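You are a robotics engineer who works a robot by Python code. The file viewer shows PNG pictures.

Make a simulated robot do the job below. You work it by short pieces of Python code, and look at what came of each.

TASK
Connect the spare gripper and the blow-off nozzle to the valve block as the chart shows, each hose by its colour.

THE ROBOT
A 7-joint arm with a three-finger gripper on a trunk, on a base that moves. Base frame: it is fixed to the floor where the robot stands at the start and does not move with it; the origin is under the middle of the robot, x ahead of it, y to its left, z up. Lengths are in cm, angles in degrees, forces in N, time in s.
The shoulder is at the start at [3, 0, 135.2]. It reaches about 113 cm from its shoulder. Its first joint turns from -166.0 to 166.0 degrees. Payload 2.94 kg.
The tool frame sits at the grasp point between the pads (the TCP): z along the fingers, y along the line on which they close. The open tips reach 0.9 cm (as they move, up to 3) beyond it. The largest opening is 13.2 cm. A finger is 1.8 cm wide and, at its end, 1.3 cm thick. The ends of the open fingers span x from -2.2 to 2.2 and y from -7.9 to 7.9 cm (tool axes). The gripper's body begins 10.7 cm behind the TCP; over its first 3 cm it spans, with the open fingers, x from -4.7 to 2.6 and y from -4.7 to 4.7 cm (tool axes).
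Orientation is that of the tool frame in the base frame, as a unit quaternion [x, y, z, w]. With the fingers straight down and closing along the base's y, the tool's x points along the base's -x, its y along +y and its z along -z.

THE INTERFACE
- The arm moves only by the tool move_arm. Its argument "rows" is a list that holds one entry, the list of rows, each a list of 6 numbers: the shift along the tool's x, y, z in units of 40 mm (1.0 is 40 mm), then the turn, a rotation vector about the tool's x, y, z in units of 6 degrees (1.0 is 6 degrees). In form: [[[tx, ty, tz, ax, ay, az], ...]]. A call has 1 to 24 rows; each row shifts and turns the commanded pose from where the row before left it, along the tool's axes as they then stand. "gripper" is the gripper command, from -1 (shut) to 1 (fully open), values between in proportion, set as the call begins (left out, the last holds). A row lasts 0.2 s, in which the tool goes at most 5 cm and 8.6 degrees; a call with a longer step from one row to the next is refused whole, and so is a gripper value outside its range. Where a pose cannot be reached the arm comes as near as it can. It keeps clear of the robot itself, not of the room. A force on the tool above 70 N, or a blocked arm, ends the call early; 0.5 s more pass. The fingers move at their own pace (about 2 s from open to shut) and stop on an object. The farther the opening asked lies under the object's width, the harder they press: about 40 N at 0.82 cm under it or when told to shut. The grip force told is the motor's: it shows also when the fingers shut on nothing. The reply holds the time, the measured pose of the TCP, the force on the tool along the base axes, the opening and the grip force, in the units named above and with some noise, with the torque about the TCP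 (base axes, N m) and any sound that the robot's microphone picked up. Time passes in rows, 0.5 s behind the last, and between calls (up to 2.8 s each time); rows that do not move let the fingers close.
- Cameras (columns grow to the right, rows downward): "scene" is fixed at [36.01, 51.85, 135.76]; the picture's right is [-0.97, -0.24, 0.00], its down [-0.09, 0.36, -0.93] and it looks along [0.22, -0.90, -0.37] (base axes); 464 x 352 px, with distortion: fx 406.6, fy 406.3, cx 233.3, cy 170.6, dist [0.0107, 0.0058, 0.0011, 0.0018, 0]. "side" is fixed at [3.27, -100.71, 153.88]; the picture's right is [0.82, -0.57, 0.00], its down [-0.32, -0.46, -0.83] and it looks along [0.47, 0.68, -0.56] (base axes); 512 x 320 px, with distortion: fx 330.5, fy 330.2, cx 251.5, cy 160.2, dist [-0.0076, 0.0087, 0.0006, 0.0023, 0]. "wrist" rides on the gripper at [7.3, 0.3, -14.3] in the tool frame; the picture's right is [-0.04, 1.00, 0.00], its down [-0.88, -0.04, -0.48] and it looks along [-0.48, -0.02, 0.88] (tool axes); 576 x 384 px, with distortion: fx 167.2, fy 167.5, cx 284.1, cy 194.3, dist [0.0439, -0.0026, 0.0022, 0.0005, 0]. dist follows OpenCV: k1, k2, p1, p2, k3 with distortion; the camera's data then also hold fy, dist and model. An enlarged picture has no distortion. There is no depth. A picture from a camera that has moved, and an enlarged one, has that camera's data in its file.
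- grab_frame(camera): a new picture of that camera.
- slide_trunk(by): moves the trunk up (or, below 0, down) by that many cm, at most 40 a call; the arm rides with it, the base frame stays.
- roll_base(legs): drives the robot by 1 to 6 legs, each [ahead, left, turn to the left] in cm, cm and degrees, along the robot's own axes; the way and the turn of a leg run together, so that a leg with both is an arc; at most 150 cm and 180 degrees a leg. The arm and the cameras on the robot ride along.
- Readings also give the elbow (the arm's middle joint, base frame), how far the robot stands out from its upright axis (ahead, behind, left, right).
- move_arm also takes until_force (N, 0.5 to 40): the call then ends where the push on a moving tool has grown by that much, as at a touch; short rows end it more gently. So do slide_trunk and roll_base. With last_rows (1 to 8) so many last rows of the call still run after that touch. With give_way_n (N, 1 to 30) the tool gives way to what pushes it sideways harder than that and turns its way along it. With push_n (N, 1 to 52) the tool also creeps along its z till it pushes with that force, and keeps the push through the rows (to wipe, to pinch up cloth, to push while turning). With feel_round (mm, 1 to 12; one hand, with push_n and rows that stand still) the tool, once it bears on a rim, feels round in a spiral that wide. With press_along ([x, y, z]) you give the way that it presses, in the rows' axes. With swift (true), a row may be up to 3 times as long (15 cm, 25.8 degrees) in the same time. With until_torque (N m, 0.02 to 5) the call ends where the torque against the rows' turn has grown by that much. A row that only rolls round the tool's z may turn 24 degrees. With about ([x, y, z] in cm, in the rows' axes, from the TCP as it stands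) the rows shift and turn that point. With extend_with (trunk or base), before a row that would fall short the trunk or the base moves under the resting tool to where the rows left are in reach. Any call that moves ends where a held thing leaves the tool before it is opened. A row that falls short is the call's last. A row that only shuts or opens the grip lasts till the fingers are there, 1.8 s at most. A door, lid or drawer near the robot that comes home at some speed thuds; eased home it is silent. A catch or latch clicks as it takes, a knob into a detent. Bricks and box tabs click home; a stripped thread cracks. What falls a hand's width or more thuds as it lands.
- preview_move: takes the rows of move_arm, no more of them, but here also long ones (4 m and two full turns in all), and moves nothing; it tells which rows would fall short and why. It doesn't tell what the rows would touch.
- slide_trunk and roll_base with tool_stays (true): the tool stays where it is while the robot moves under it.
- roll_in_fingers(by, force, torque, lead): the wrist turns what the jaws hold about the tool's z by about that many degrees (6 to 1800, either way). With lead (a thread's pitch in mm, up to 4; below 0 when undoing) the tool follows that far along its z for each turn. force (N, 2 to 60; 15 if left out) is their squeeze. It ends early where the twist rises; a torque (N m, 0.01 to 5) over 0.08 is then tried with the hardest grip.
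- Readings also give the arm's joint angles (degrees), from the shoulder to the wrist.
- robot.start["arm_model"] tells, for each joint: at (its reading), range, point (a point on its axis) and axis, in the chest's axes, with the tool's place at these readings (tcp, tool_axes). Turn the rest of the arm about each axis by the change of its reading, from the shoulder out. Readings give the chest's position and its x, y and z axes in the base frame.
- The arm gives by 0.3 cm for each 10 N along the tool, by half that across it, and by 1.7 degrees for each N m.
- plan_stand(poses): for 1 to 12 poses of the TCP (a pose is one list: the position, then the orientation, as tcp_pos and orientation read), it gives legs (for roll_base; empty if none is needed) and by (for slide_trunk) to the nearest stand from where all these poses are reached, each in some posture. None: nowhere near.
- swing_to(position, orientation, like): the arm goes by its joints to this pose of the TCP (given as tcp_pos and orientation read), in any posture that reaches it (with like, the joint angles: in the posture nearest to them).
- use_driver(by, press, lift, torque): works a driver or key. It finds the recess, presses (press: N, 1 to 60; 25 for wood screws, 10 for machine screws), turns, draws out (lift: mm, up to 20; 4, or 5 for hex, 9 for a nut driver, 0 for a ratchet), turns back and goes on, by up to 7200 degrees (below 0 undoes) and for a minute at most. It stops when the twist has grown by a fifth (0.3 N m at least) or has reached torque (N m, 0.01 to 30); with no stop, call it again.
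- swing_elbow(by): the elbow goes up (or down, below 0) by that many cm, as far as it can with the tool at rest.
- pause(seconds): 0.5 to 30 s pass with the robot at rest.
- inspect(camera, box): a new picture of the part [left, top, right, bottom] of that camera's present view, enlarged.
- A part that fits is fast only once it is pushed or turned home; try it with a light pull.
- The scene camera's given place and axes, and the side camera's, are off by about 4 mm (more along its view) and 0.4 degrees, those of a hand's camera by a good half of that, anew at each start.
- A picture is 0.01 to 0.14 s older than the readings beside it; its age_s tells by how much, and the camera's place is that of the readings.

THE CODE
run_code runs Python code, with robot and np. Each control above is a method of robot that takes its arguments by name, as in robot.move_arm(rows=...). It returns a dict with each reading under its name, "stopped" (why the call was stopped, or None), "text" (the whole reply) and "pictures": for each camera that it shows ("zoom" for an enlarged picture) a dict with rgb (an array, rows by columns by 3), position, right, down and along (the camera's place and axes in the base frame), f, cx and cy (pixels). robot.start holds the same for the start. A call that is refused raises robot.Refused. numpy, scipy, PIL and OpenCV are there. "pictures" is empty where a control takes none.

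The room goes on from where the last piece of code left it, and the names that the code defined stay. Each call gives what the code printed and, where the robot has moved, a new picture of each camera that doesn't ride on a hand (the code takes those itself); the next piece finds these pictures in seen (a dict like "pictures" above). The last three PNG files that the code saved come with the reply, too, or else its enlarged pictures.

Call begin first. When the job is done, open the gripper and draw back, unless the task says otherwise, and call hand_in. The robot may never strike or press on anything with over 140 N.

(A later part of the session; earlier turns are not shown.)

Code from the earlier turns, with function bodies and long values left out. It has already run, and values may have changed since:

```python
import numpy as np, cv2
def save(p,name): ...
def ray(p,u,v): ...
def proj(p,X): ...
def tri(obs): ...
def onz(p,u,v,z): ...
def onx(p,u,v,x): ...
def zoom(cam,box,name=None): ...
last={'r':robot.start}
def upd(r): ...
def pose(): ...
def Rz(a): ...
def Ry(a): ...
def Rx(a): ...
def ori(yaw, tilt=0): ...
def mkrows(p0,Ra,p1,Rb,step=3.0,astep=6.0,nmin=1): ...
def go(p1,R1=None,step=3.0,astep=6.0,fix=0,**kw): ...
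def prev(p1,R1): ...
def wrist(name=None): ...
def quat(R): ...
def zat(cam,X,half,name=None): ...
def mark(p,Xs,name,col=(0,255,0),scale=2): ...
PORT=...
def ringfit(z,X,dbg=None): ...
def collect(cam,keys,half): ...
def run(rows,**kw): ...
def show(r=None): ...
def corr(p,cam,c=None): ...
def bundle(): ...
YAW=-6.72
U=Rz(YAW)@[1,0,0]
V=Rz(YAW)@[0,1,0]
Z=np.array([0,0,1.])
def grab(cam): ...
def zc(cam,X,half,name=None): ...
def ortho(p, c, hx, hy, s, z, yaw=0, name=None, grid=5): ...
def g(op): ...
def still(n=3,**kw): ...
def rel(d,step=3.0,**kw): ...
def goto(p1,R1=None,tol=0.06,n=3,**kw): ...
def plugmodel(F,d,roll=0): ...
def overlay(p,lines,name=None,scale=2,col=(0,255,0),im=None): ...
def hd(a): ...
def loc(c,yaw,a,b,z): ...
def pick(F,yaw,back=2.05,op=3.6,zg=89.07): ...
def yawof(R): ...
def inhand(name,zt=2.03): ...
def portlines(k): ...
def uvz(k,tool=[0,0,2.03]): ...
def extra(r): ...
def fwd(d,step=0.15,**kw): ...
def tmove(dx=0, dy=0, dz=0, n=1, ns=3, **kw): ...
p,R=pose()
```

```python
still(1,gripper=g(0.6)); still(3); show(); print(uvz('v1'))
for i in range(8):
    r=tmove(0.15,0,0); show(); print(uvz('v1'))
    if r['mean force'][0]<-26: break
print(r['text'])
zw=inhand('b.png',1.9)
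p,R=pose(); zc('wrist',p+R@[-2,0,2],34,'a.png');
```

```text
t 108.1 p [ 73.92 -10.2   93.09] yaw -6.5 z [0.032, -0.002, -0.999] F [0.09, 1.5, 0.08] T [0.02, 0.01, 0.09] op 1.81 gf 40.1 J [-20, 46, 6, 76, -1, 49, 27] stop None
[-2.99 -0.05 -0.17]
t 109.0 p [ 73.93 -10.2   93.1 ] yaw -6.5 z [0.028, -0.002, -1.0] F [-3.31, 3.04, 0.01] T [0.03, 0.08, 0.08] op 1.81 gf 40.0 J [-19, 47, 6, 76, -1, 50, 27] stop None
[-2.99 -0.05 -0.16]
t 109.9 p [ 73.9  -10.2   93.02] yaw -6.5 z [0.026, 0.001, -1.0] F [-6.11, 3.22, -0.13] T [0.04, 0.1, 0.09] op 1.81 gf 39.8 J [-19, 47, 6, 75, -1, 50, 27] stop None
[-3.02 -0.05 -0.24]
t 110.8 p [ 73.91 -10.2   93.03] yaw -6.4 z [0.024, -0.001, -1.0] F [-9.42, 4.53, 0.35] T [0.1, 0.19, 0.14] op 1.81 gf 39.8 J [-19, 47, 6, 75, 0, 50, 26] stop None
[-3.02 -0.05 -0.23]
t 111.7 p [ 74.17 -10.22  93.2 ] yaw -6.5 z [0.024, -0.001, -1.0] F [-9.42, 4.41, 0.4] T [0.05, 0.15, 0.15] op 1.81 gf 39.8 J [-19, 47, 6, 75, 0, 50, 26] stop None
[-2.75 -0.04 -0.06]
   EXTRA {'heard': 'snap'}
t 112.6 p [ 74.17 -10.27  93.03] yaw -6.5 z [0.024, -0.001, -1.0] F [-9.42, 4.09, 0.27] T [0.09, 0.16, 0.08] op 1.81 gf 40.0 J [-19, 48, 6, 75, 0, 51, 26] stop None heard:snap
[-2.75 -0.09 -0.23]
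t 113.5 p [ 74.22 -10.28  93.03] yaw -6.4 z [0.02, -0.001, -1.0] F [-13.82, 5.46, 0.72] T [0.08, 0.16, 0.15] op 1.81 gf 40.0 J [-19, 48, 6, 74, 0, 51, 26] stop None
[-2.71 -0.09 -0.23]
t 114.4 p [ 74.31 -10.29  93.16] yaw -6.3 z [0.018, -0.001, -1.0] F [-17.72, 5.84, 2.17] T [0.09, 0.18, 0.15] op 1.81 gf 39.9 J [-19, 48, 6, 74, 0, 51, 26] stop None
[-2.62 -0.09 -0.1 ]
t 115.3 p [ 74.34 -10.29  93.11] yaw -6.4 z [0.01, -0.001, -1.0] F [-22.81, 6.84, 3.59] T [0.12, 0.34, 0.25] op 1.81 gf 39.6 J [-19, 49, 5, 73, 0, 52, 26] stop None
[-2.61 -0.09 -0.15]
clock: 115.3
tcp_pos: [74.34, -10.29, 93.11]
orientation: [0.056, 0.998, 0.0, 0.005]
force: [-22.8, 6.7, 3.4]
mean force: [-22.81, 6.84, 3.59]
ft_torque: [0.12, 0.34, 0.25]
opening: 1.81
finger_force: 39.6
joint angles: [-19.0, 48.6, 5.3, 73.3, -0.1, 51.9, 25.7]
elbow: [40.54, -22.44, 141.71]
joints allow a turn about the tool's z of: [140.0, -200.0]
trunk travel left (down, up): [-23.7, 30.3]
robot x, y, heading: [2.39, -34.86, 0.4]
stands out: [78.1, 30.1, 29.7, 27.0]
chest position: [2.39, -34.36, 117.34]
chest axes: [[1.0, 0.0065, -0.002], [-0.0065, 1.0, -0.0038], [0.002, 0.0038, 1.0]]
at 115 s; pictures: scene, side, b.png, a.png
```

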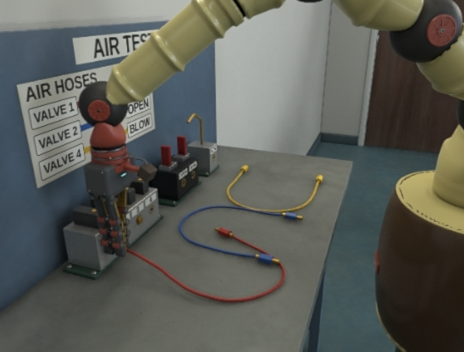

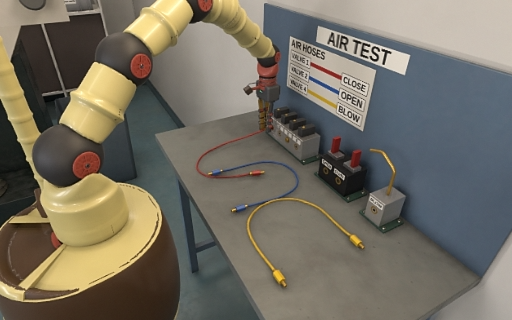

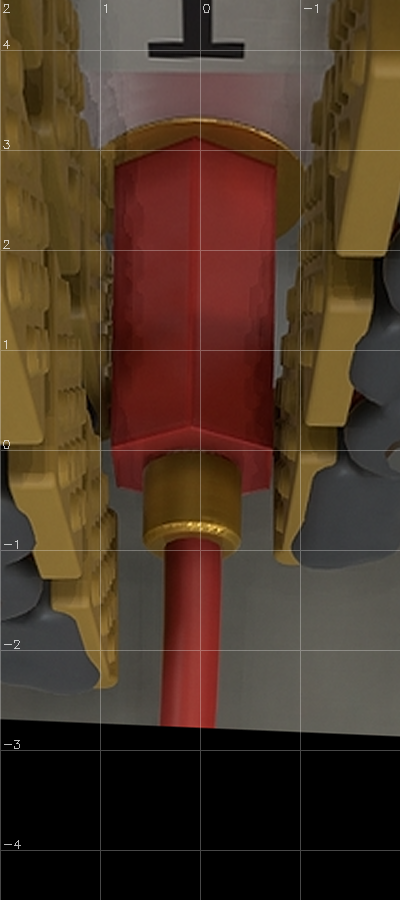

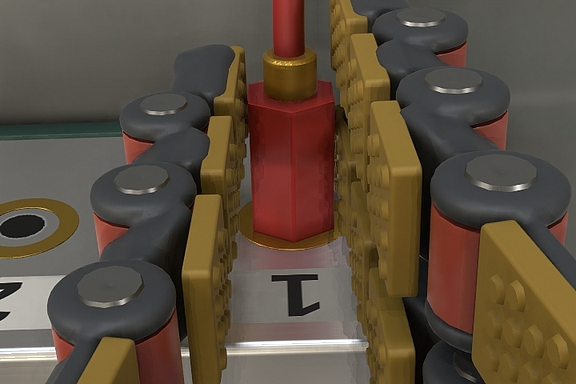

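```python
tmove(-0.7,0.05,0,n=2); show(); print(uvz('v1'))
for i in range(6):
    r=tmove(-0.15,0,0); show(); print(uvz('v1'))
    if r['mean force'][0]>7: break
zw=inhand('b.png',1.9)
tmove(0.25,0,0); show()
still(1,gripper=g(3.4)); still(2); show()
tmove(-0.6,0,0,ns=0); tmove(0,0,4,n=3,ns=0); tmove(-5,0,8,n=4); show()
zc('side',PORT['v1'],27,'c.png');
ortho(grab('scene'),[55,-35],30,45,11,86.8,0,'a.png');
```

```text
t 116.4 p [ 74.17 -10.24  93.06] yaw -6.3 z [0.024, 0.001, -1.0] F [-6.73, 3.91, 0.41] T [0.04, 0.24, 0.18] op 1.81 gf 39.4 J [-19, 47, 6, 75, 0, 50, 26] stop None
[-2.75 -0.05 -0.2 ]
t 117.3 p [ 74.15 -10.22  93.05] yaw -6.5 z [0.026, -0.001, -1.0] F [-1.49, 2.01, -0.3] T [0.06, 0.18, 0.13] op 1.81 gf 39.5 J [-19, 47, 6, 75, -1, 50, 27] stop None
[-2.77 -0.04 -0.21]
t 118.2 p [ 74.15 -10.22  93.05] yaw -6.5 z [0.028, 0.0, -1.0] F [1.91, 1.82, -0.11] T [0.05, 0.12, 0.15] op 1.81 gf 40.3 J [-19, 47, 6, 75, -1, 50, 27] stop None
[-2.77 -0.04 -0.21]
t 119.1 p [ 74.13 -10.22  93.04] yaw -6.5 z [0.032, -0.002, -0.999] F [6.85, 1.29, -0.01] T [0.03, 0.02, 0.13] op 1.81 gf 40.1 J [-19, 46, 6, 76, -1, 49, 27] stop None
[-2.78 -0.04 -0.22]
t 120.0 p [ 74.1  -10.23  93.03] yaw -6.5 z [0.038, 0.002, -0.999] F [10.25, 1.98, -0.04] T [0.06, -0.01, 0.16] op 1.81 gf 39.8 J [-19, 46, 6, 76, -1, 49, 27] stop None
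[-2.8  -0.05 -0.23]
t 120.9 p [ 74.1  -10.23  93.04] yaw -6.5 z [0.034, 0.0, -0.999] F [5.13, 2.3, 0.22] T [0.1, -0.02, 0.15] op 1.81 gf 39.7 J [-19, 46, 6, 76, -1, 49, 27] stop None
t 123.4 p [ 74.11 -10.23  93.03] yaw -6.4 z [0.034, 0.0, -0.999] F [0.19, 0.01, -0.26] T [-0.04, 0.01, 0.02] op 3.43 gf 0.1 J [-19, 47, 6, 76, -1, 50, 27] stop None
t 126.8 p [ 67.92  -9.5  104.89] yaw -6.8 z [0.038, -0.0, -0.999] F [-0.2, -0.13, 0.23] T [-0.01, -0.04, 0.02] op 3.43 gf 0.1 J [-22, 32, 6, 85, -1, 54, 30] stop None
at 127 s; pictures: scene, side, b.png, c.png, a.png
```

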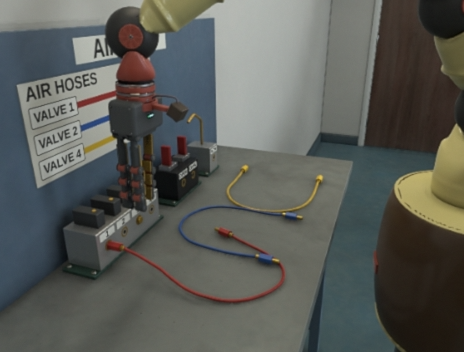

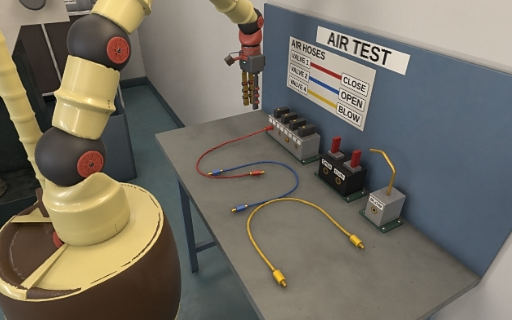

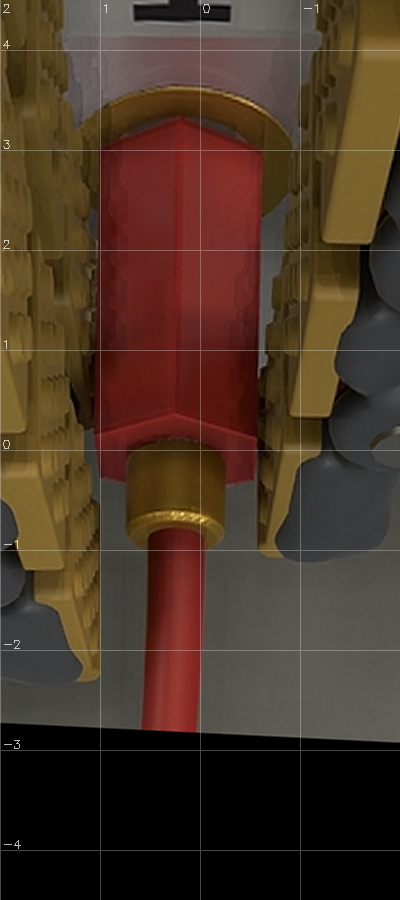

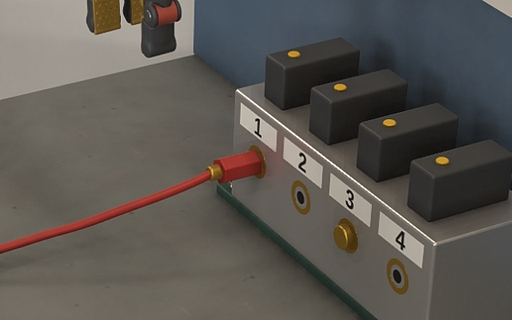

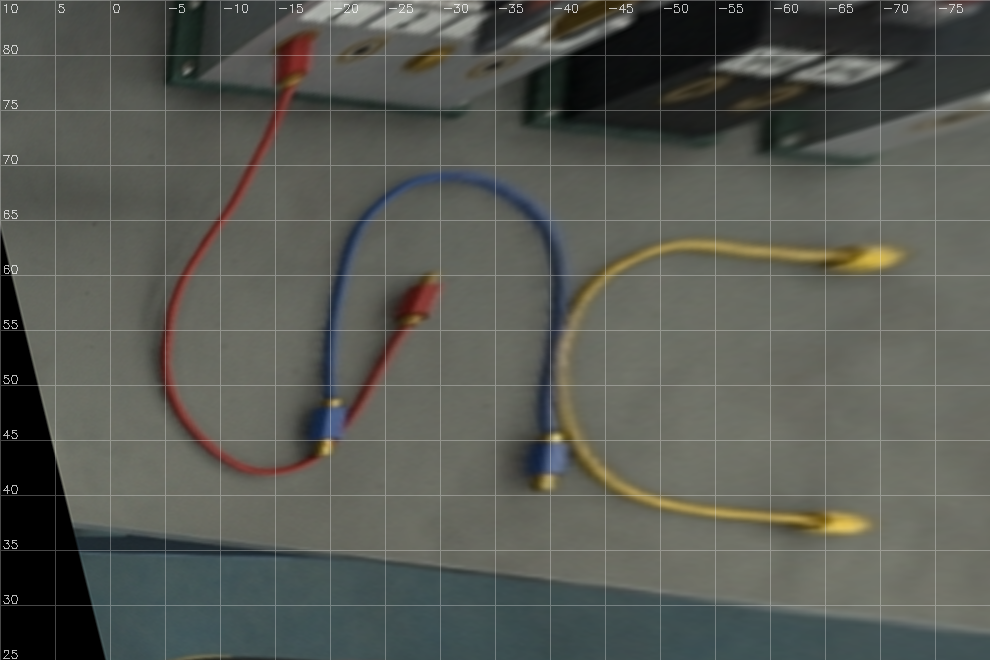

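```python
def hover(c,yaw,h=94.5,op=6,zax=87.12,names=('a.png','b.png')):
    P=np.array([c[0],c[1],h])-2*hd(yaw)
    goto(P,ori(yaw),gripper=g(op),n=1); show()
    z=zc('wrist',[c[0],c[1],zax],38)
    ortho(z,c,4.5,3,90,zax,yaw+1e-9,names[1],grid=1)
    w=grab('wrist'); ortho(w,c,20,20,20,86.6,0,names[0])
    return z
go([56,-26,103],ori(-25))
zr=hover([57.5,-27.5],-25)
zc('scene',[46,-19.5,87],29,'c.png');
```

```text
t 130.8 p [ 55.57 -26.85  94.5 ] yaw -25.1 z [0.003, -0.003, -1.0] F [0.15, -0.45, 0.1] T [0.02, 0.01, -0.06] op 6.02 gf 0.1 J [-9, 19, 18, 109, 0, 33, 34] stop None
at 131 s; pictures: scene, side, b.png, a.png, c.png
```

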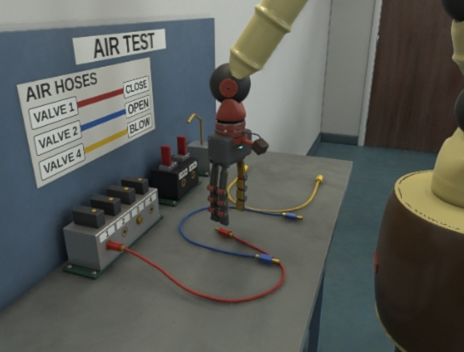

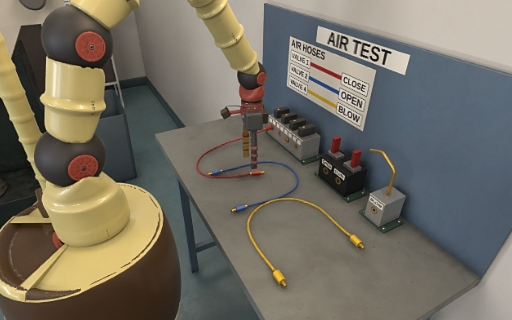

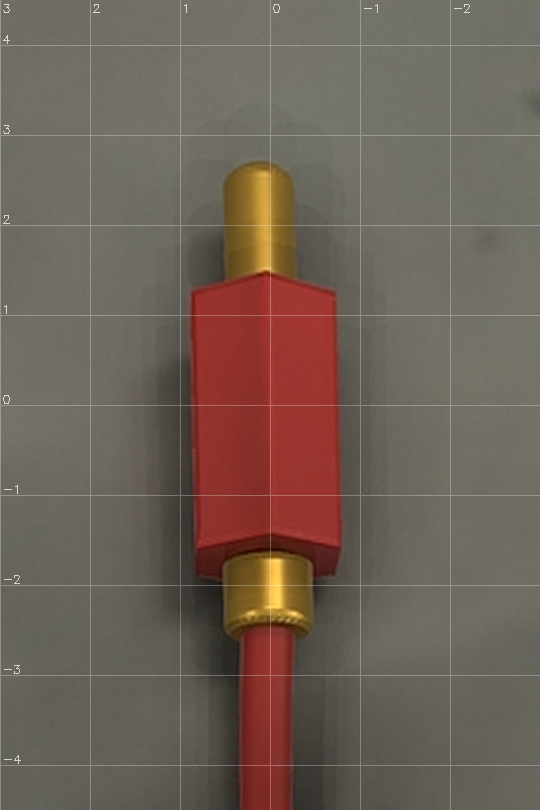

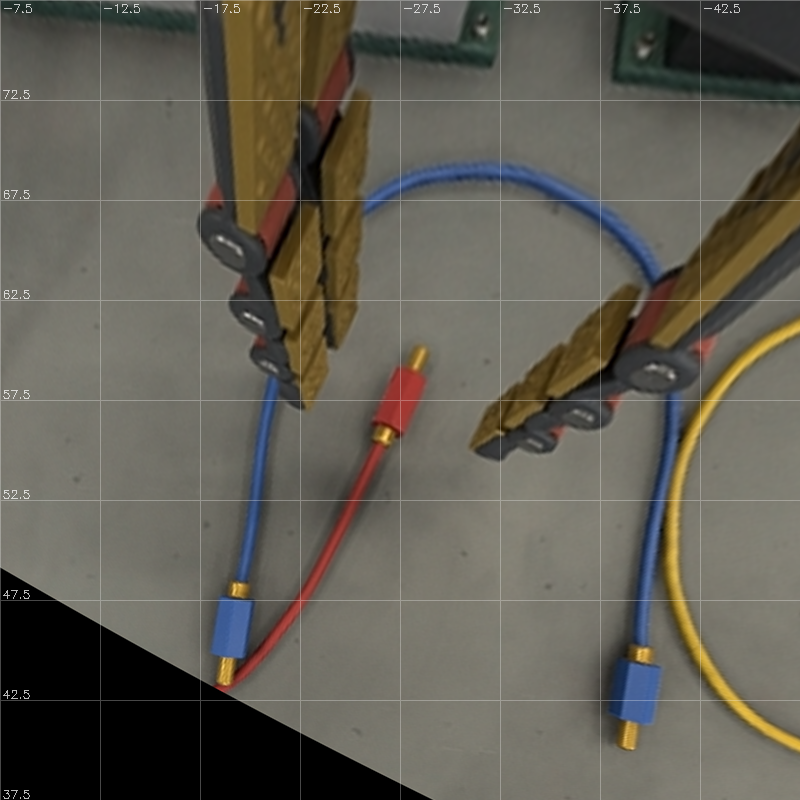

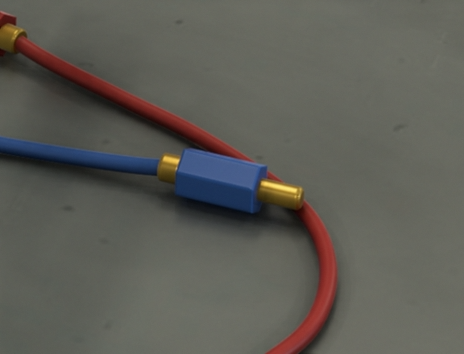

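```python
F=loc([57.5,-27.5],-25,1.08,0.08,87.12)
pick(F,-23.8,back=1.9)
still(1,gripper=g(0.6)); still(2); show()
p,R=pose()
go(p+[0,0,1.5],step=1)
go(p+[-6,1,2.5],ori(-35),step=1.5,astep=4)
go([47,-27,99],ori(-55),step=1.5,astep=4); show()
ortho(grab('scene'),[55,-20],30,35,11,86.8,0,'a.png');
```

```text
STOPPED stopped in row 6: the force on the tool changed by as much as was asked; the commanded pose now lies on the row's line, as far along as the tool got
t 136.8 p [ 56.98 -27.1   89.  ] yaw -23.7 z [0.002, -0.0, -1.0] F [-0.5, -1.2, 2.2] T [0.01, 0.03, -0.01] op 3.62 gf 0.0 J [-8, 25, 20, 106, 0, 28, 32] stop stopped in row 6: the force on the tool changed by as much as was asked; the commanded pose now lies on the row's line, as far along as the tool got
t 138.4 p [ 57.01 -27.09  89.02] yaw -23.5 z [-0.001, -0.004, -1.0] F [-0.07, -1.21, 1.14] T [-0.01, 0.0, 0.0] op 1.8 gf 39.2 J [-8, 25, 20, 106, 0, 29, 32] stop None
t 142.4 p [ 47.06 -26.88  99.19] yaw -54.8 z [-0.004, 0.0, -1.0] F [0.3, 0.4, 0.0] T [-0.01, 0.03, 0.03] op 1.8 gf 39.3 J [-10, 6, 19, 121, 0, 34, 65] stop None
at 142 s; pictures: scene, side, a.png
```

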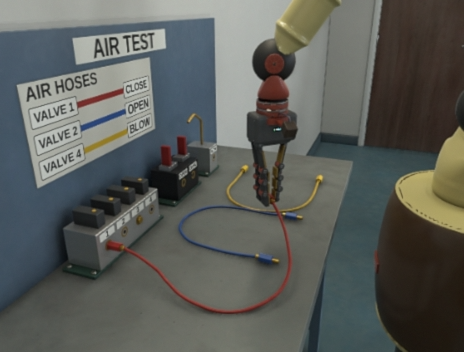

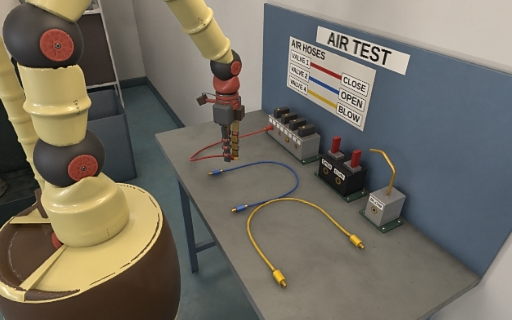

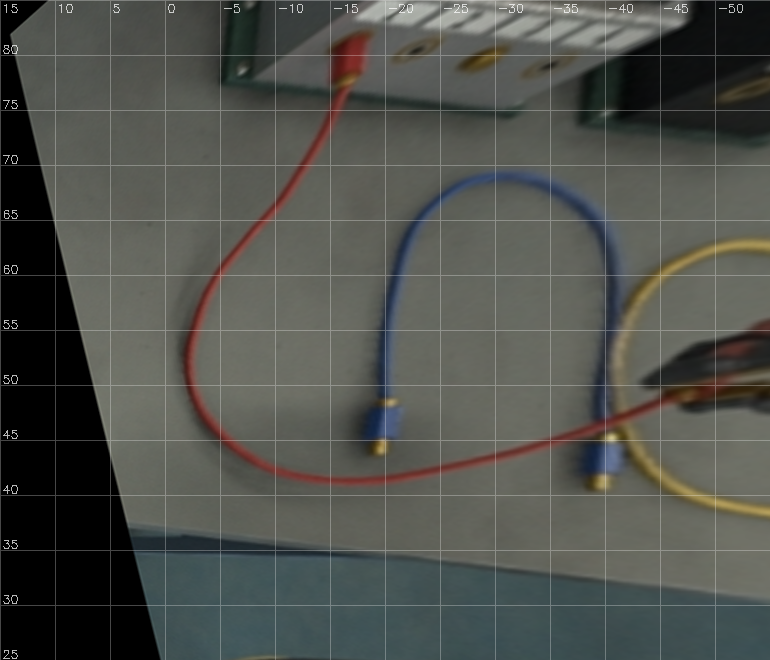

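```python
go([41.5,-14,98],ori(-80),step=1.5,astep=4)
go([39.3,-19,92],ori(-92),step=1.5,astep=4); show()
ortho(grab('scene'),[55,-20],30,35,11,86.8,0,'a.png');
```

```text
t 146.5 p [ 39.21 -19.06  92.07] yaw -91.9 z [-0.001, -0.004, -1.0] F [0.8, -0.9, -1.3] T [-0.01, -0.01, 0.02] op 1.8 gf 39.6 J [-25, 7, 26, 126, 0, 21, 117] stop None
at 147 s; pictures: scene, side, a.png
```

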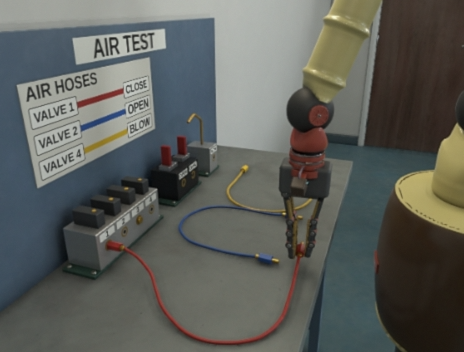

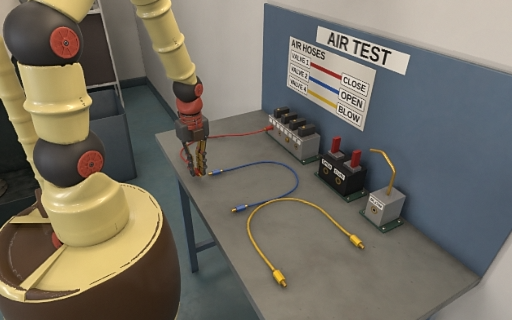

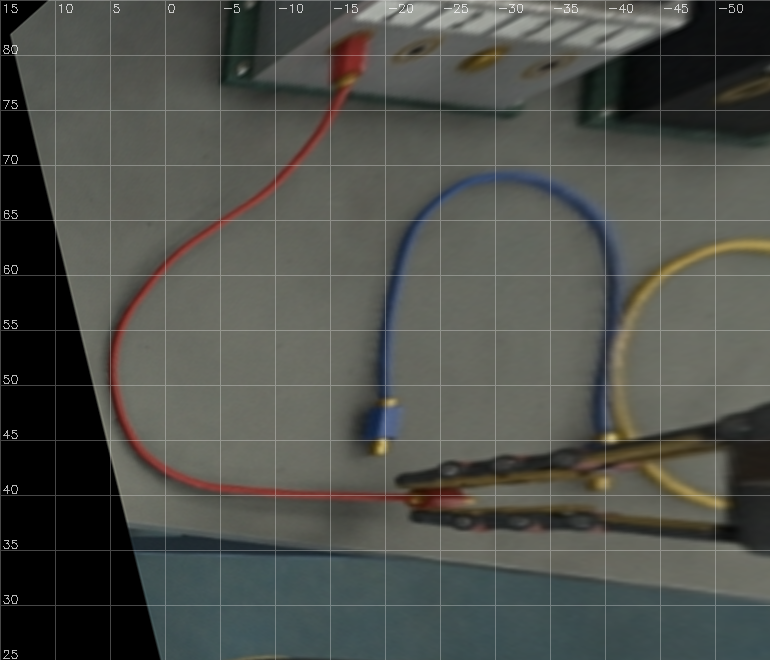

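```python
go([39.4,-22.5,89.6],ori(-90),step=1); 
go([39.4,-22.5,89.15],ori(-90),step=0.2,until_force=4); show()
still(1,gripper=g(3.2)); still(3)
p,R=pose(); zc('wrist',p+R@[-1,0,2],45,'b.png')
tmove(0,0,9,n=4); show()
ortho(grab('scene'),[55,-20],30,35,11,86.8,0,'a.png');
print(last['r']['text'])
```

```text
t 149.1 p [ 39.6  -22.43  89.15] yaw -89.7 z [-0.003, 0.003, -1.0] F [-0.3, 0.0, -1.2] T [0.01, -0.06, 0.0] op 1.8 gf 39.5 J [-19, 9, 29, 126, 1, 16, 108] stop None
t 152.2 p [ 39.47 -22.46  98.02] yaw -89.7 z [-0.004, 0.001, -1.0] F [-0.17, -0.34, 0.05] T [-0.05, -0.05, 0.03] op 3.18 gf 0.0 J [-19, -1, 22, 128, 0, 30, 109] stop None
clock: 152.2
tcp_pos: [39.47, -22.46, 98.02]
orientation: [0.705, 0.709, -0.001, -0.002]
force: [-0.4, -0.8, 0.1]
mean force: [-0.17, -0.34, 0.05]
ft_torque: [-0.05, -0.05, 0.03]
opening: 3.18
finger_force: 0.0
joint angles: [-19.1, -0.6, 22.5, 128.5, 0.5, 29.5, 108.9]
elbow: [16.39, -30.68, 158.93]
joints allow a turn about the tool's z of: [60.0, -280.0]
trunk travel left (down, up): [-23.7, 30.3]
robot x, y, heading: [2.4, -34.86, 0.4]
stands out: [43.6, 30.1, 27.0, 27.0]
chest position: [2.5, -34.54, 117.22]
chest axes: [[1.0, 0.0063, -0.0028], [-0.0063, 1.0, -0.0017], [0.0028, 0.0017, 1.0]]
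at 152 s; pictures: scene, side, b.png, a.png
```

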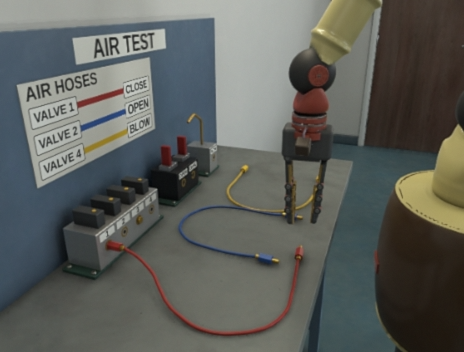

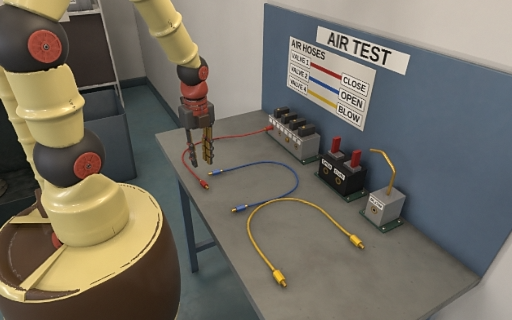

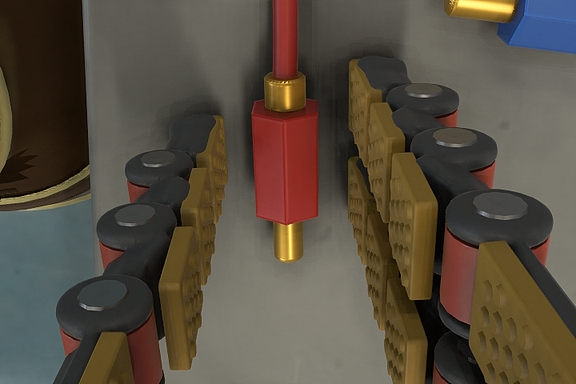

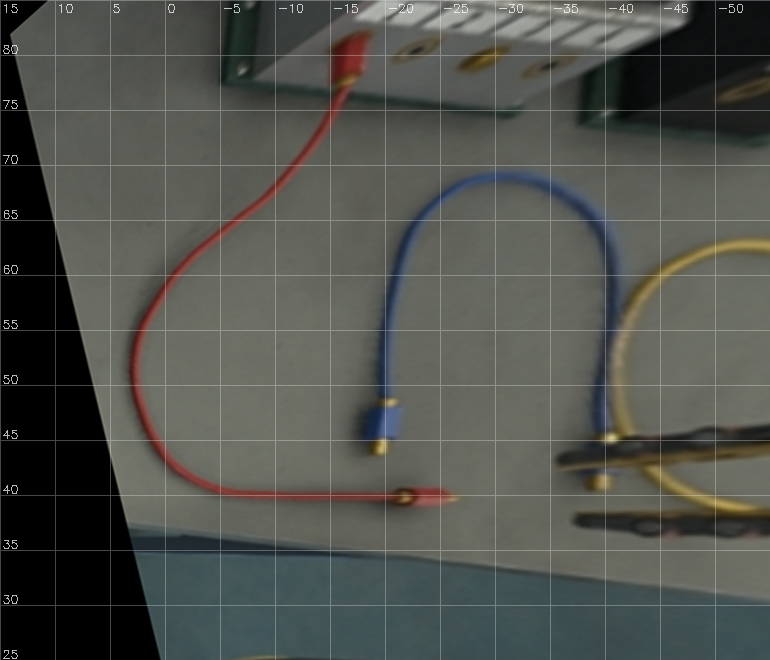

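```python
go([46,-21,101],ori(0),astep=8); go([48,-19.5,101],ori(90),astep=8); go([48,-19.3,100],ori(172),astep=8); show()
zr=hover([46.2,-19.1],172)
zs=zc('scene',[46,-19.2,87],29,'c.png');
```

```text
t 160.6 p [ 48.05 -19.31  99.71] yaw 172.2 z [0.004, -0.002, -1.0] F [-0.1, -0.3, 0.7] T [0.0, 0.01, -0.01] op 3.18 gf 0.0 J [-20, 7, 22, 115, 0, 36, -152] stop None
t 163.0 p [ 48.28 -19.42  94.51] yaw 171.6 z [-0.002, -0.004, -1.0] F [-0.53, -0.2, 0.14] T [-0.02, 0.02, -0.01] op 5.97 gf 0.0 J [-19, 11, 25, 114, 0, 31, -152] stop None
at 163 s; pictures: scene, side, b.png, a.png, c.png
```

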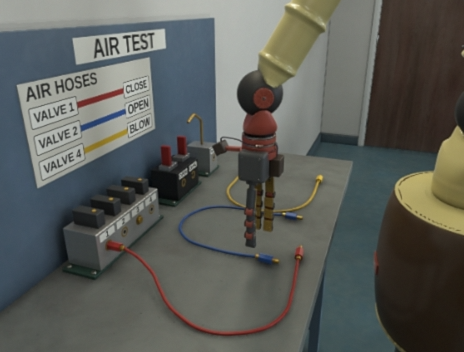

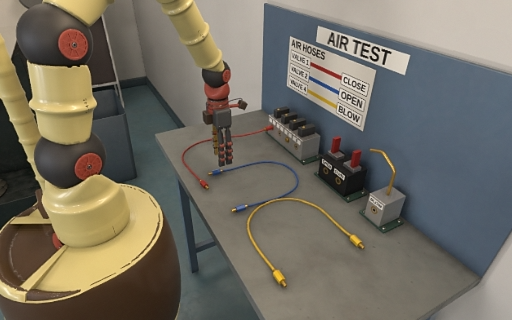

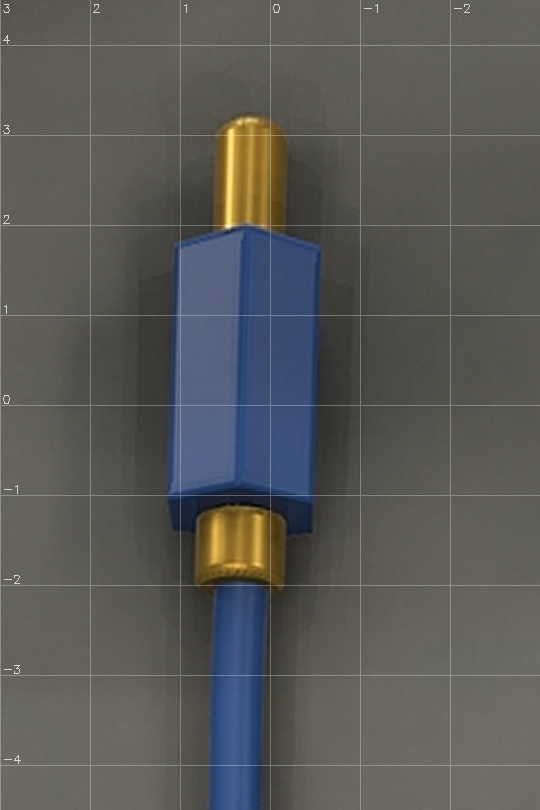

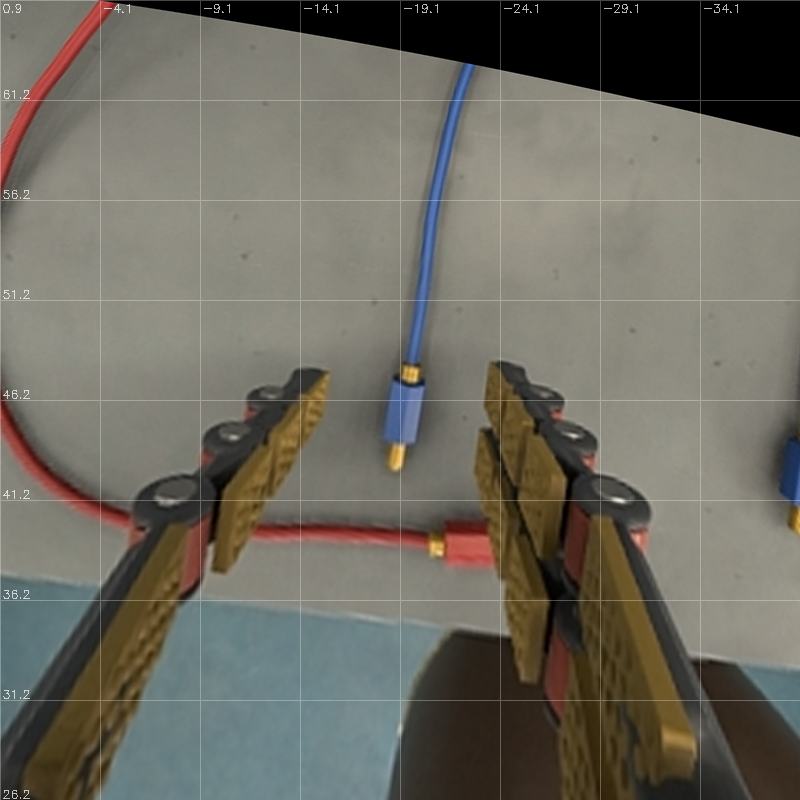

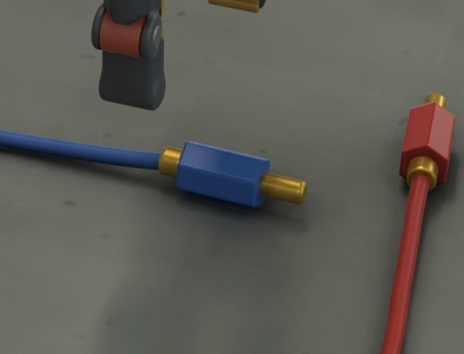

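```python
def pick(F,yaw,back=2.1,op=3.4,zg=89.13):
    P=np.array(F)-back*hd(yaw); P[2]=zg
    goto(P+[0,0,2.6],ori(yaw),gripper=g(op),n=1)
    r=go(P+[0,0,0.25],ori(yaw),step=0.5,until_force=6)
    if r['stopped']: show(); return r
    still(2); goto(P,ori(yaw)); show()
    p,R=pose(); inhand('b.png',p[2]-87.12)
    return r
F=loc([46.2,-19.1],172,1.58,0.25,87.12)
pick(F,170.5);
```

```text
t 169.6 p [ 46.66 -19.48  89.07] yaw 170.7 z [-0.002, 0.002, -1.0] F [-0.07, 0.01, -0.28] T [-0.02, 0.0, -0.01] op 3.35 gf 0.0 J [-20, 14, 29, 114, 0, 23, -151] stop None
at 170 s; pictures: scene, side, b.png
```

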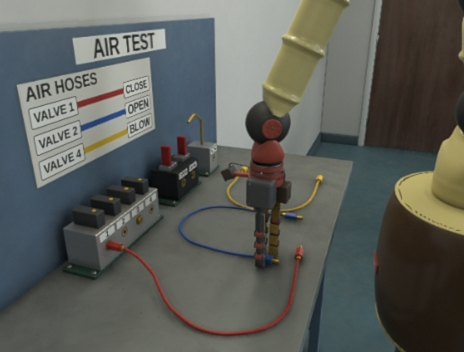

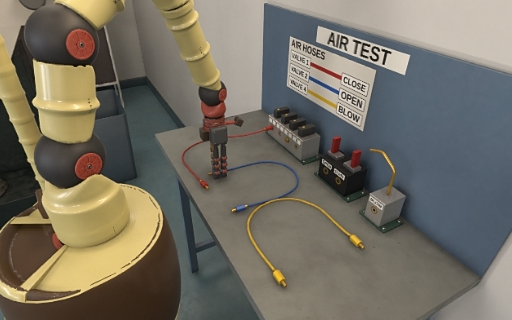

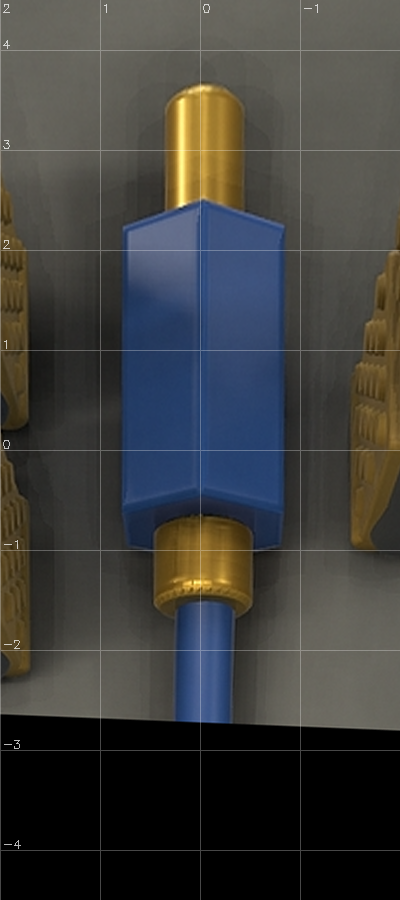

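```python
still(1,gripper=g(0.6)); still(2); show()
p,R=pose()
go(p+[0,0,3],step=1.5)
go([50,-15,100],ori(130),step=2,astep=6)
go([55,-12,104],ori(70),step=2,astep=6)
go([62,-13,101],ori(10),step=2,astep=6); show()
ortho(grab('scene'),[55,-30],30,35,11,86.8,0,'a.png');
```

```text
t 171.3 p [ 46.63 -19.4   89.11] yaw 170.7 z [-0.002, 0.0, -1.0] F [0.19, -0.29, 0.19] T [-0.03, -0.01, 0.01] op 1.81 gf 39.6 J [-20, 14, 29, 114, 0, 23, -151] stop None
t 179.2 p [ 62.   -12.98 101.07] yaw 10.0 z [-0.002, -0.002, -1.0] F [0.1, 0.1, -0.4] T [0.02, -0.01, 0.01] op 1.81 gf 40.0 J [-21, 23, 17, 91, 0, 49, 11] stop None
at 179 s; pictures: scene, side, a.png
```

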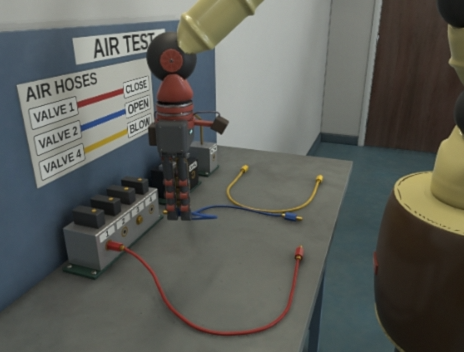

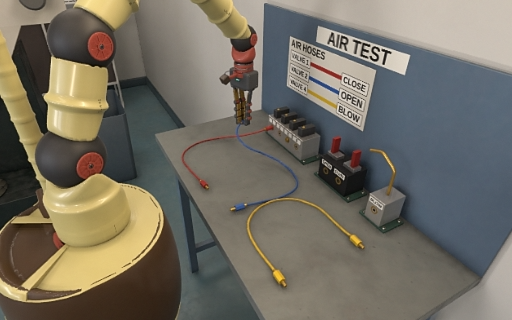

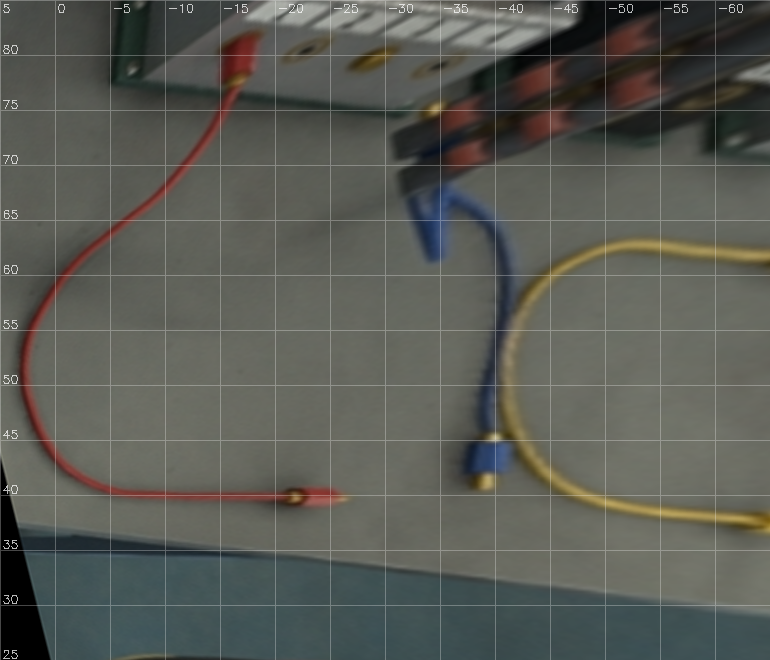

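```python
def align(k,zt,front=1.95,gap=1.0,lat=0.1):
    goto(PORT[k]-U*(front+1.5+gap)+Z*zt-V*lat,ori(YAW),step=1.5,astep=3); show(); print(uvz(k,[0,0,zt]))
def views(k,zt,front=1.95,lat=0.1,cam='side'):
    p,R=pose()
    inhand('a.png',zt)
    Fh=p+R@[-front,lat,zt]
    zw=zc('wrist',p+R@[-3,0,2],32)
    overlay(zw,portlines(k),'b.png',col=(0,255,255),im=overlay(zw,plugmodel(Fh,-R[:,0])))
    zs=zc(cam,p+R@[-3,0,2],27 if cam=='side' else 29)
    overlay(zs,portlines(k),'c.png',col=(0,255,255),im=overlay(zs,plugmodel(Fh,-R[:,0])[-3:]))
go(PORT['v2']-U*8+Z*4,ori(YAW),step=1.5,astep=4)
align('v2',2.0); views('v2',2.0)
```

```text
t 184.6 p [ 72.04 -15.38  93.16] yaw -6.9 z [0.002, -0.008, -1.0] F [-0.11, 0.0, -0.12] T [0.03, -0.03, -0.01] op 1.81 gf 39.9 J [-16, 39, 16, 76, 0, 50, 24] stop None
[-4.32  0.08 -0.05]
at 185 s; pictures: scene, side, a.png, b.png, c.png
```

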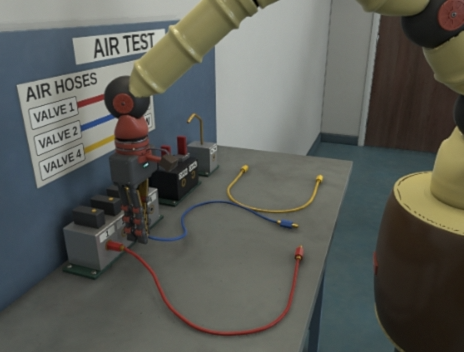

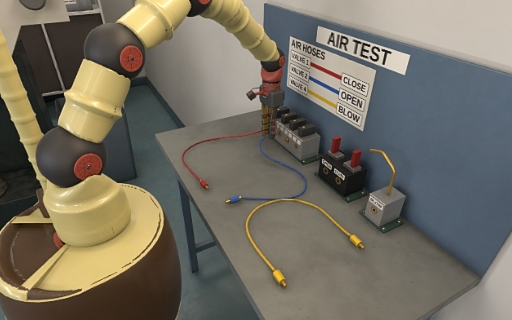

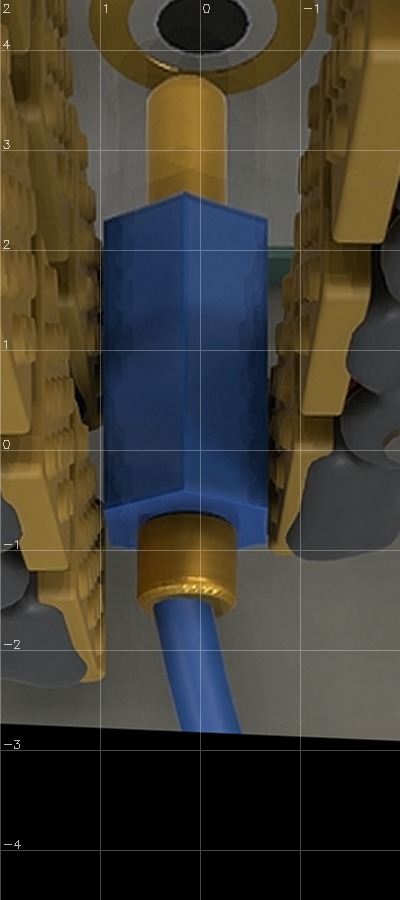

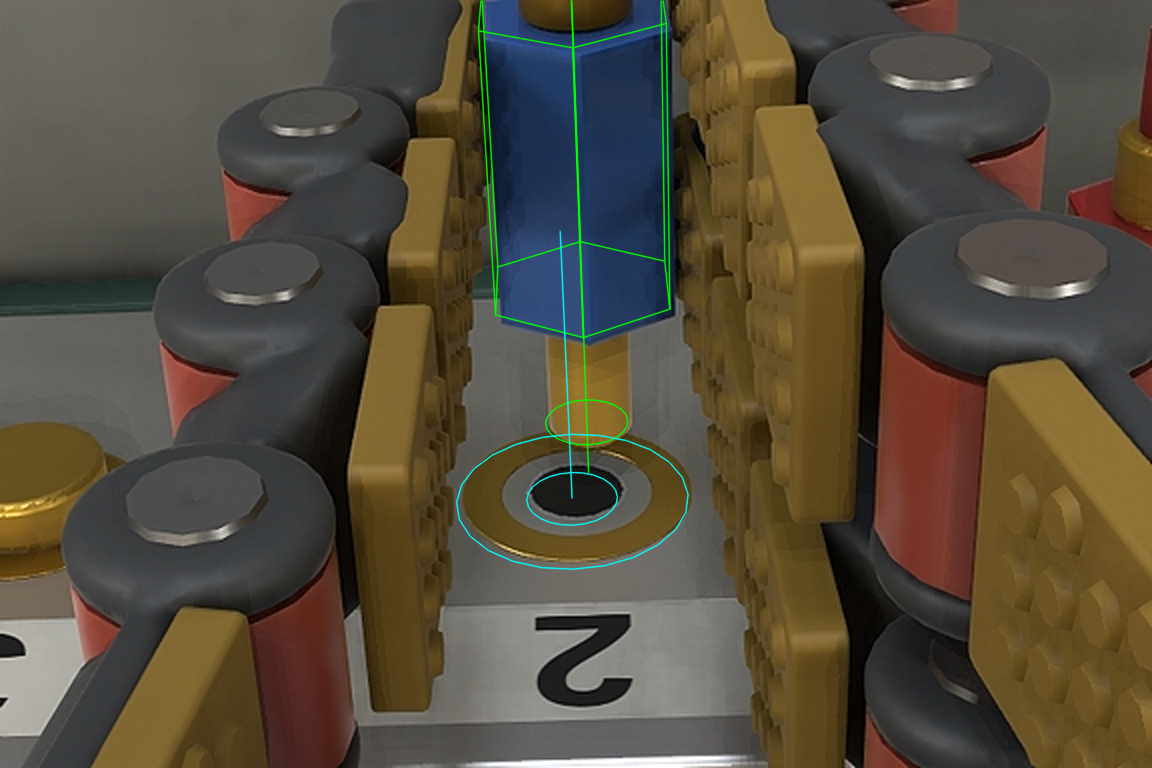

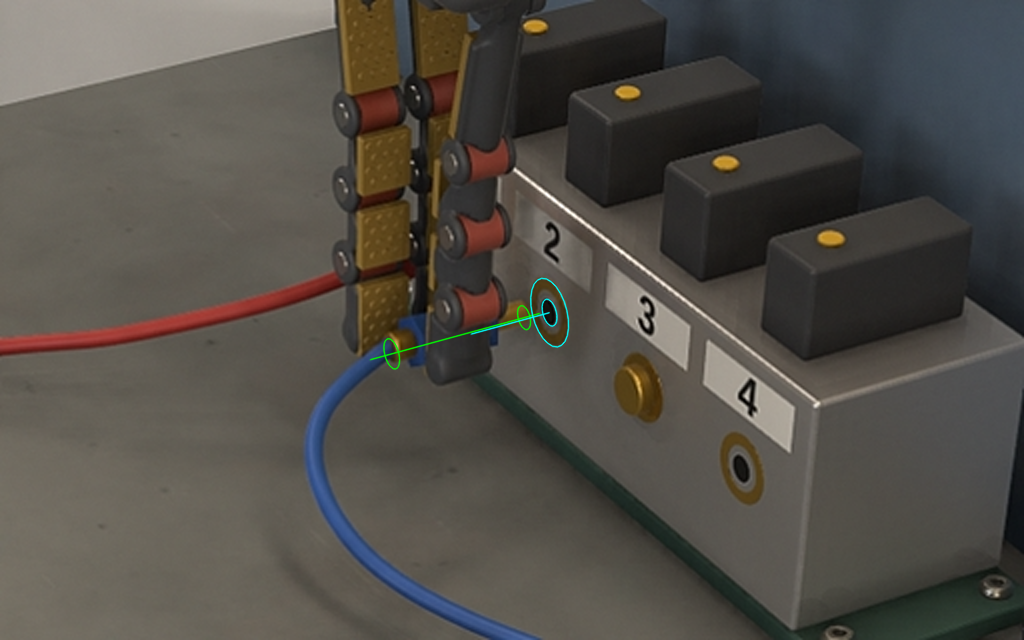

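```python
def FF():
    f=np.array(last['r'].get('mean force',last['r']['force'])); return np.array([f@U,f@V,f[2]])
def creep(k,zt,umax,fmax,step=0.15,n=20,gain=0.025):
    snapped=False
    for i in range(n):
        f=FF()
        dy=np.clip(gain*f[1],-0.08,0.08) if abs(f[1])>0.8 else 0
        dz=np.clip(gain*f[2],-0.08,0.08) if abs(f[2])>0.8 else 0
        r=tmove(step,dy,dz); f=FF(); u=uvz(k,[0,0,zt])
        print(u,'F',f,'T',r['ft_torque'])
        if 'heard' in r: snapped=True
        if r['stopped'] or f[0]<-fmax or u[0]>umax: break
    return snapped
tmove(0.5,-0.16,0); print(uvz('v2',[0,0,2.0]))
p,R=pose(); zc('wrist',p+R@[-3,0,2],32,'a.png')
creep('v2',2.0,-3.0,6,n=8)
p,R=pose(); zc('wrist',p+R@[-3,0,2],32,'b.png'); zc('side',p+R@[-3,0,2],27,'c.png');
```

```text
[-3.89 -0.13  0.18]
[-3.67  0.06  0.25] F [-0.18  0.27 -0.27] T [0.03, -0.04, 0.03]
[-3.63  0.02  0.09] F [ 0.26 -0.04 -0.27] T [-0.02, 0.03, 0.03]
[-3.53  0.06  0.25] F [-0.85 -0.33  0.  ] T [-0.01, -0.02, 0.01]
[-3.52  0.05  0.26] F [-6.17  0.49  0.67] T [0.04, 0.08, 0.03]
at 189 s; pictures: scene, side, a.png, b.png, c.png
```

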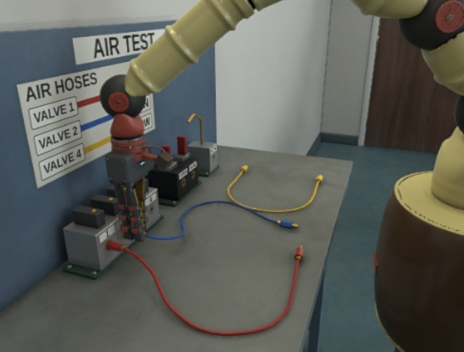

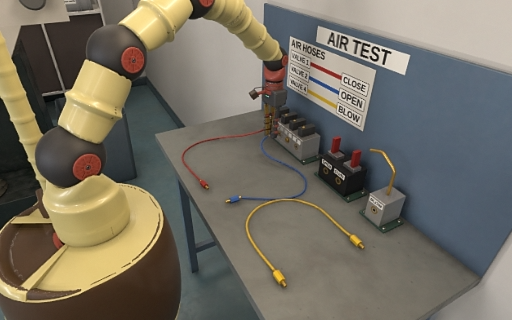

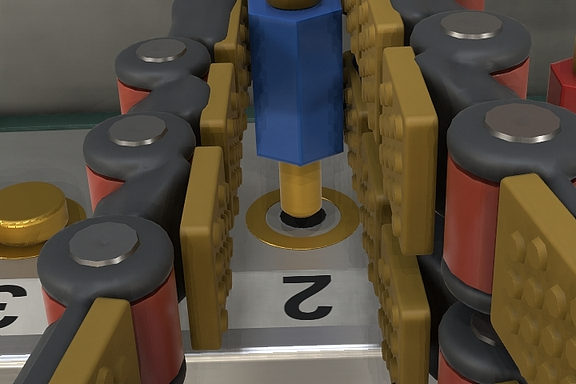

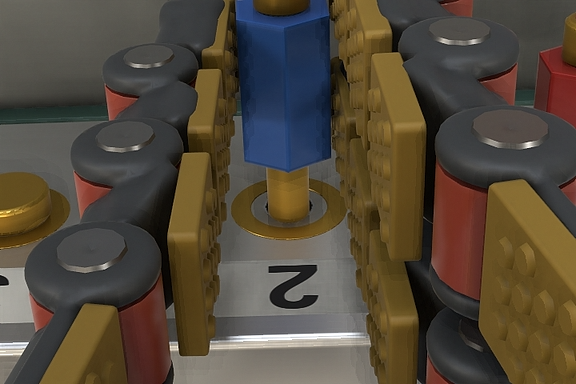

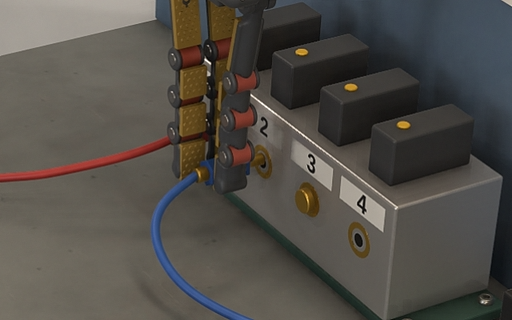

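```python
def creep(k,zt,umax,fmax,tv=None,tz=None,step=0.15,n=20,gain=0.025):
    snapped=False
    for i in range(n):
        f=FF(); u=uvz(k,[0,0,zt])
        dy=np.clip(gain*f[1],-0.08,0.08) if abs(f[1])>0.8 else (0 if tv is None else np.clip(0.5*(tv-u[1]),-.08,.08))
        dz=np.clip(gain*f[2],-0.08,0.08) if abs(f[2])>0.8 else (0 if tz is None else np.clip(0.5*(tz-u[2]),-.08,.08))
        r=tmove(step,dy,dz); f=FF(); u=uvz(k,[0,0,zt])
        print(u,'F',f,'T',r['ft_torque'])
        if 'heard' in r: snapped=True
        if r['stopped'] or f[0]<-fmax or u[0]>umax: break
    return snapped
tmove(-0.35,0,0); tmove(0,-0.05,-0.33); print(uvz('v2',[0,0,2.0]),FF())
creep('v2',2.0,-3.1,5,tv=-0.03,tz=-0.12,n=8)
p,R=pose(); zc('wrist',p+R@[-3,0,2],32,'b.png'); zc('side',p+R@[-3,0,2],27,'c.png');
```

```text
[-3.7  -0.18 -0.29] [ 0.16  0.23 -0.16]
[-3.57 -0.08 -0.24] F [ 0.3  -0.06  0.1 ] T [-0.03, 0.01, 0.02]
[-3.41 -0.07 -0.12] F [ 0.28  0.25 -0.43] T [0.0, -0.01, 0.04]
[-3.19 -0.05 -0.02] F [-0.34  0.21  0.02] T [0.04, -0.01, 0.03]
[-3.15 -0.08 -0.04] F [-1.48  0.15  0.01] T [0.0, 0.05, -0.01]
[-3.01 -0.09 -0.04] F [-4.22 -2.63  3.12] T [-0.07, -0.02, -0.08]
at 195 s; pictures: scene, side, b.png, c.png
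```

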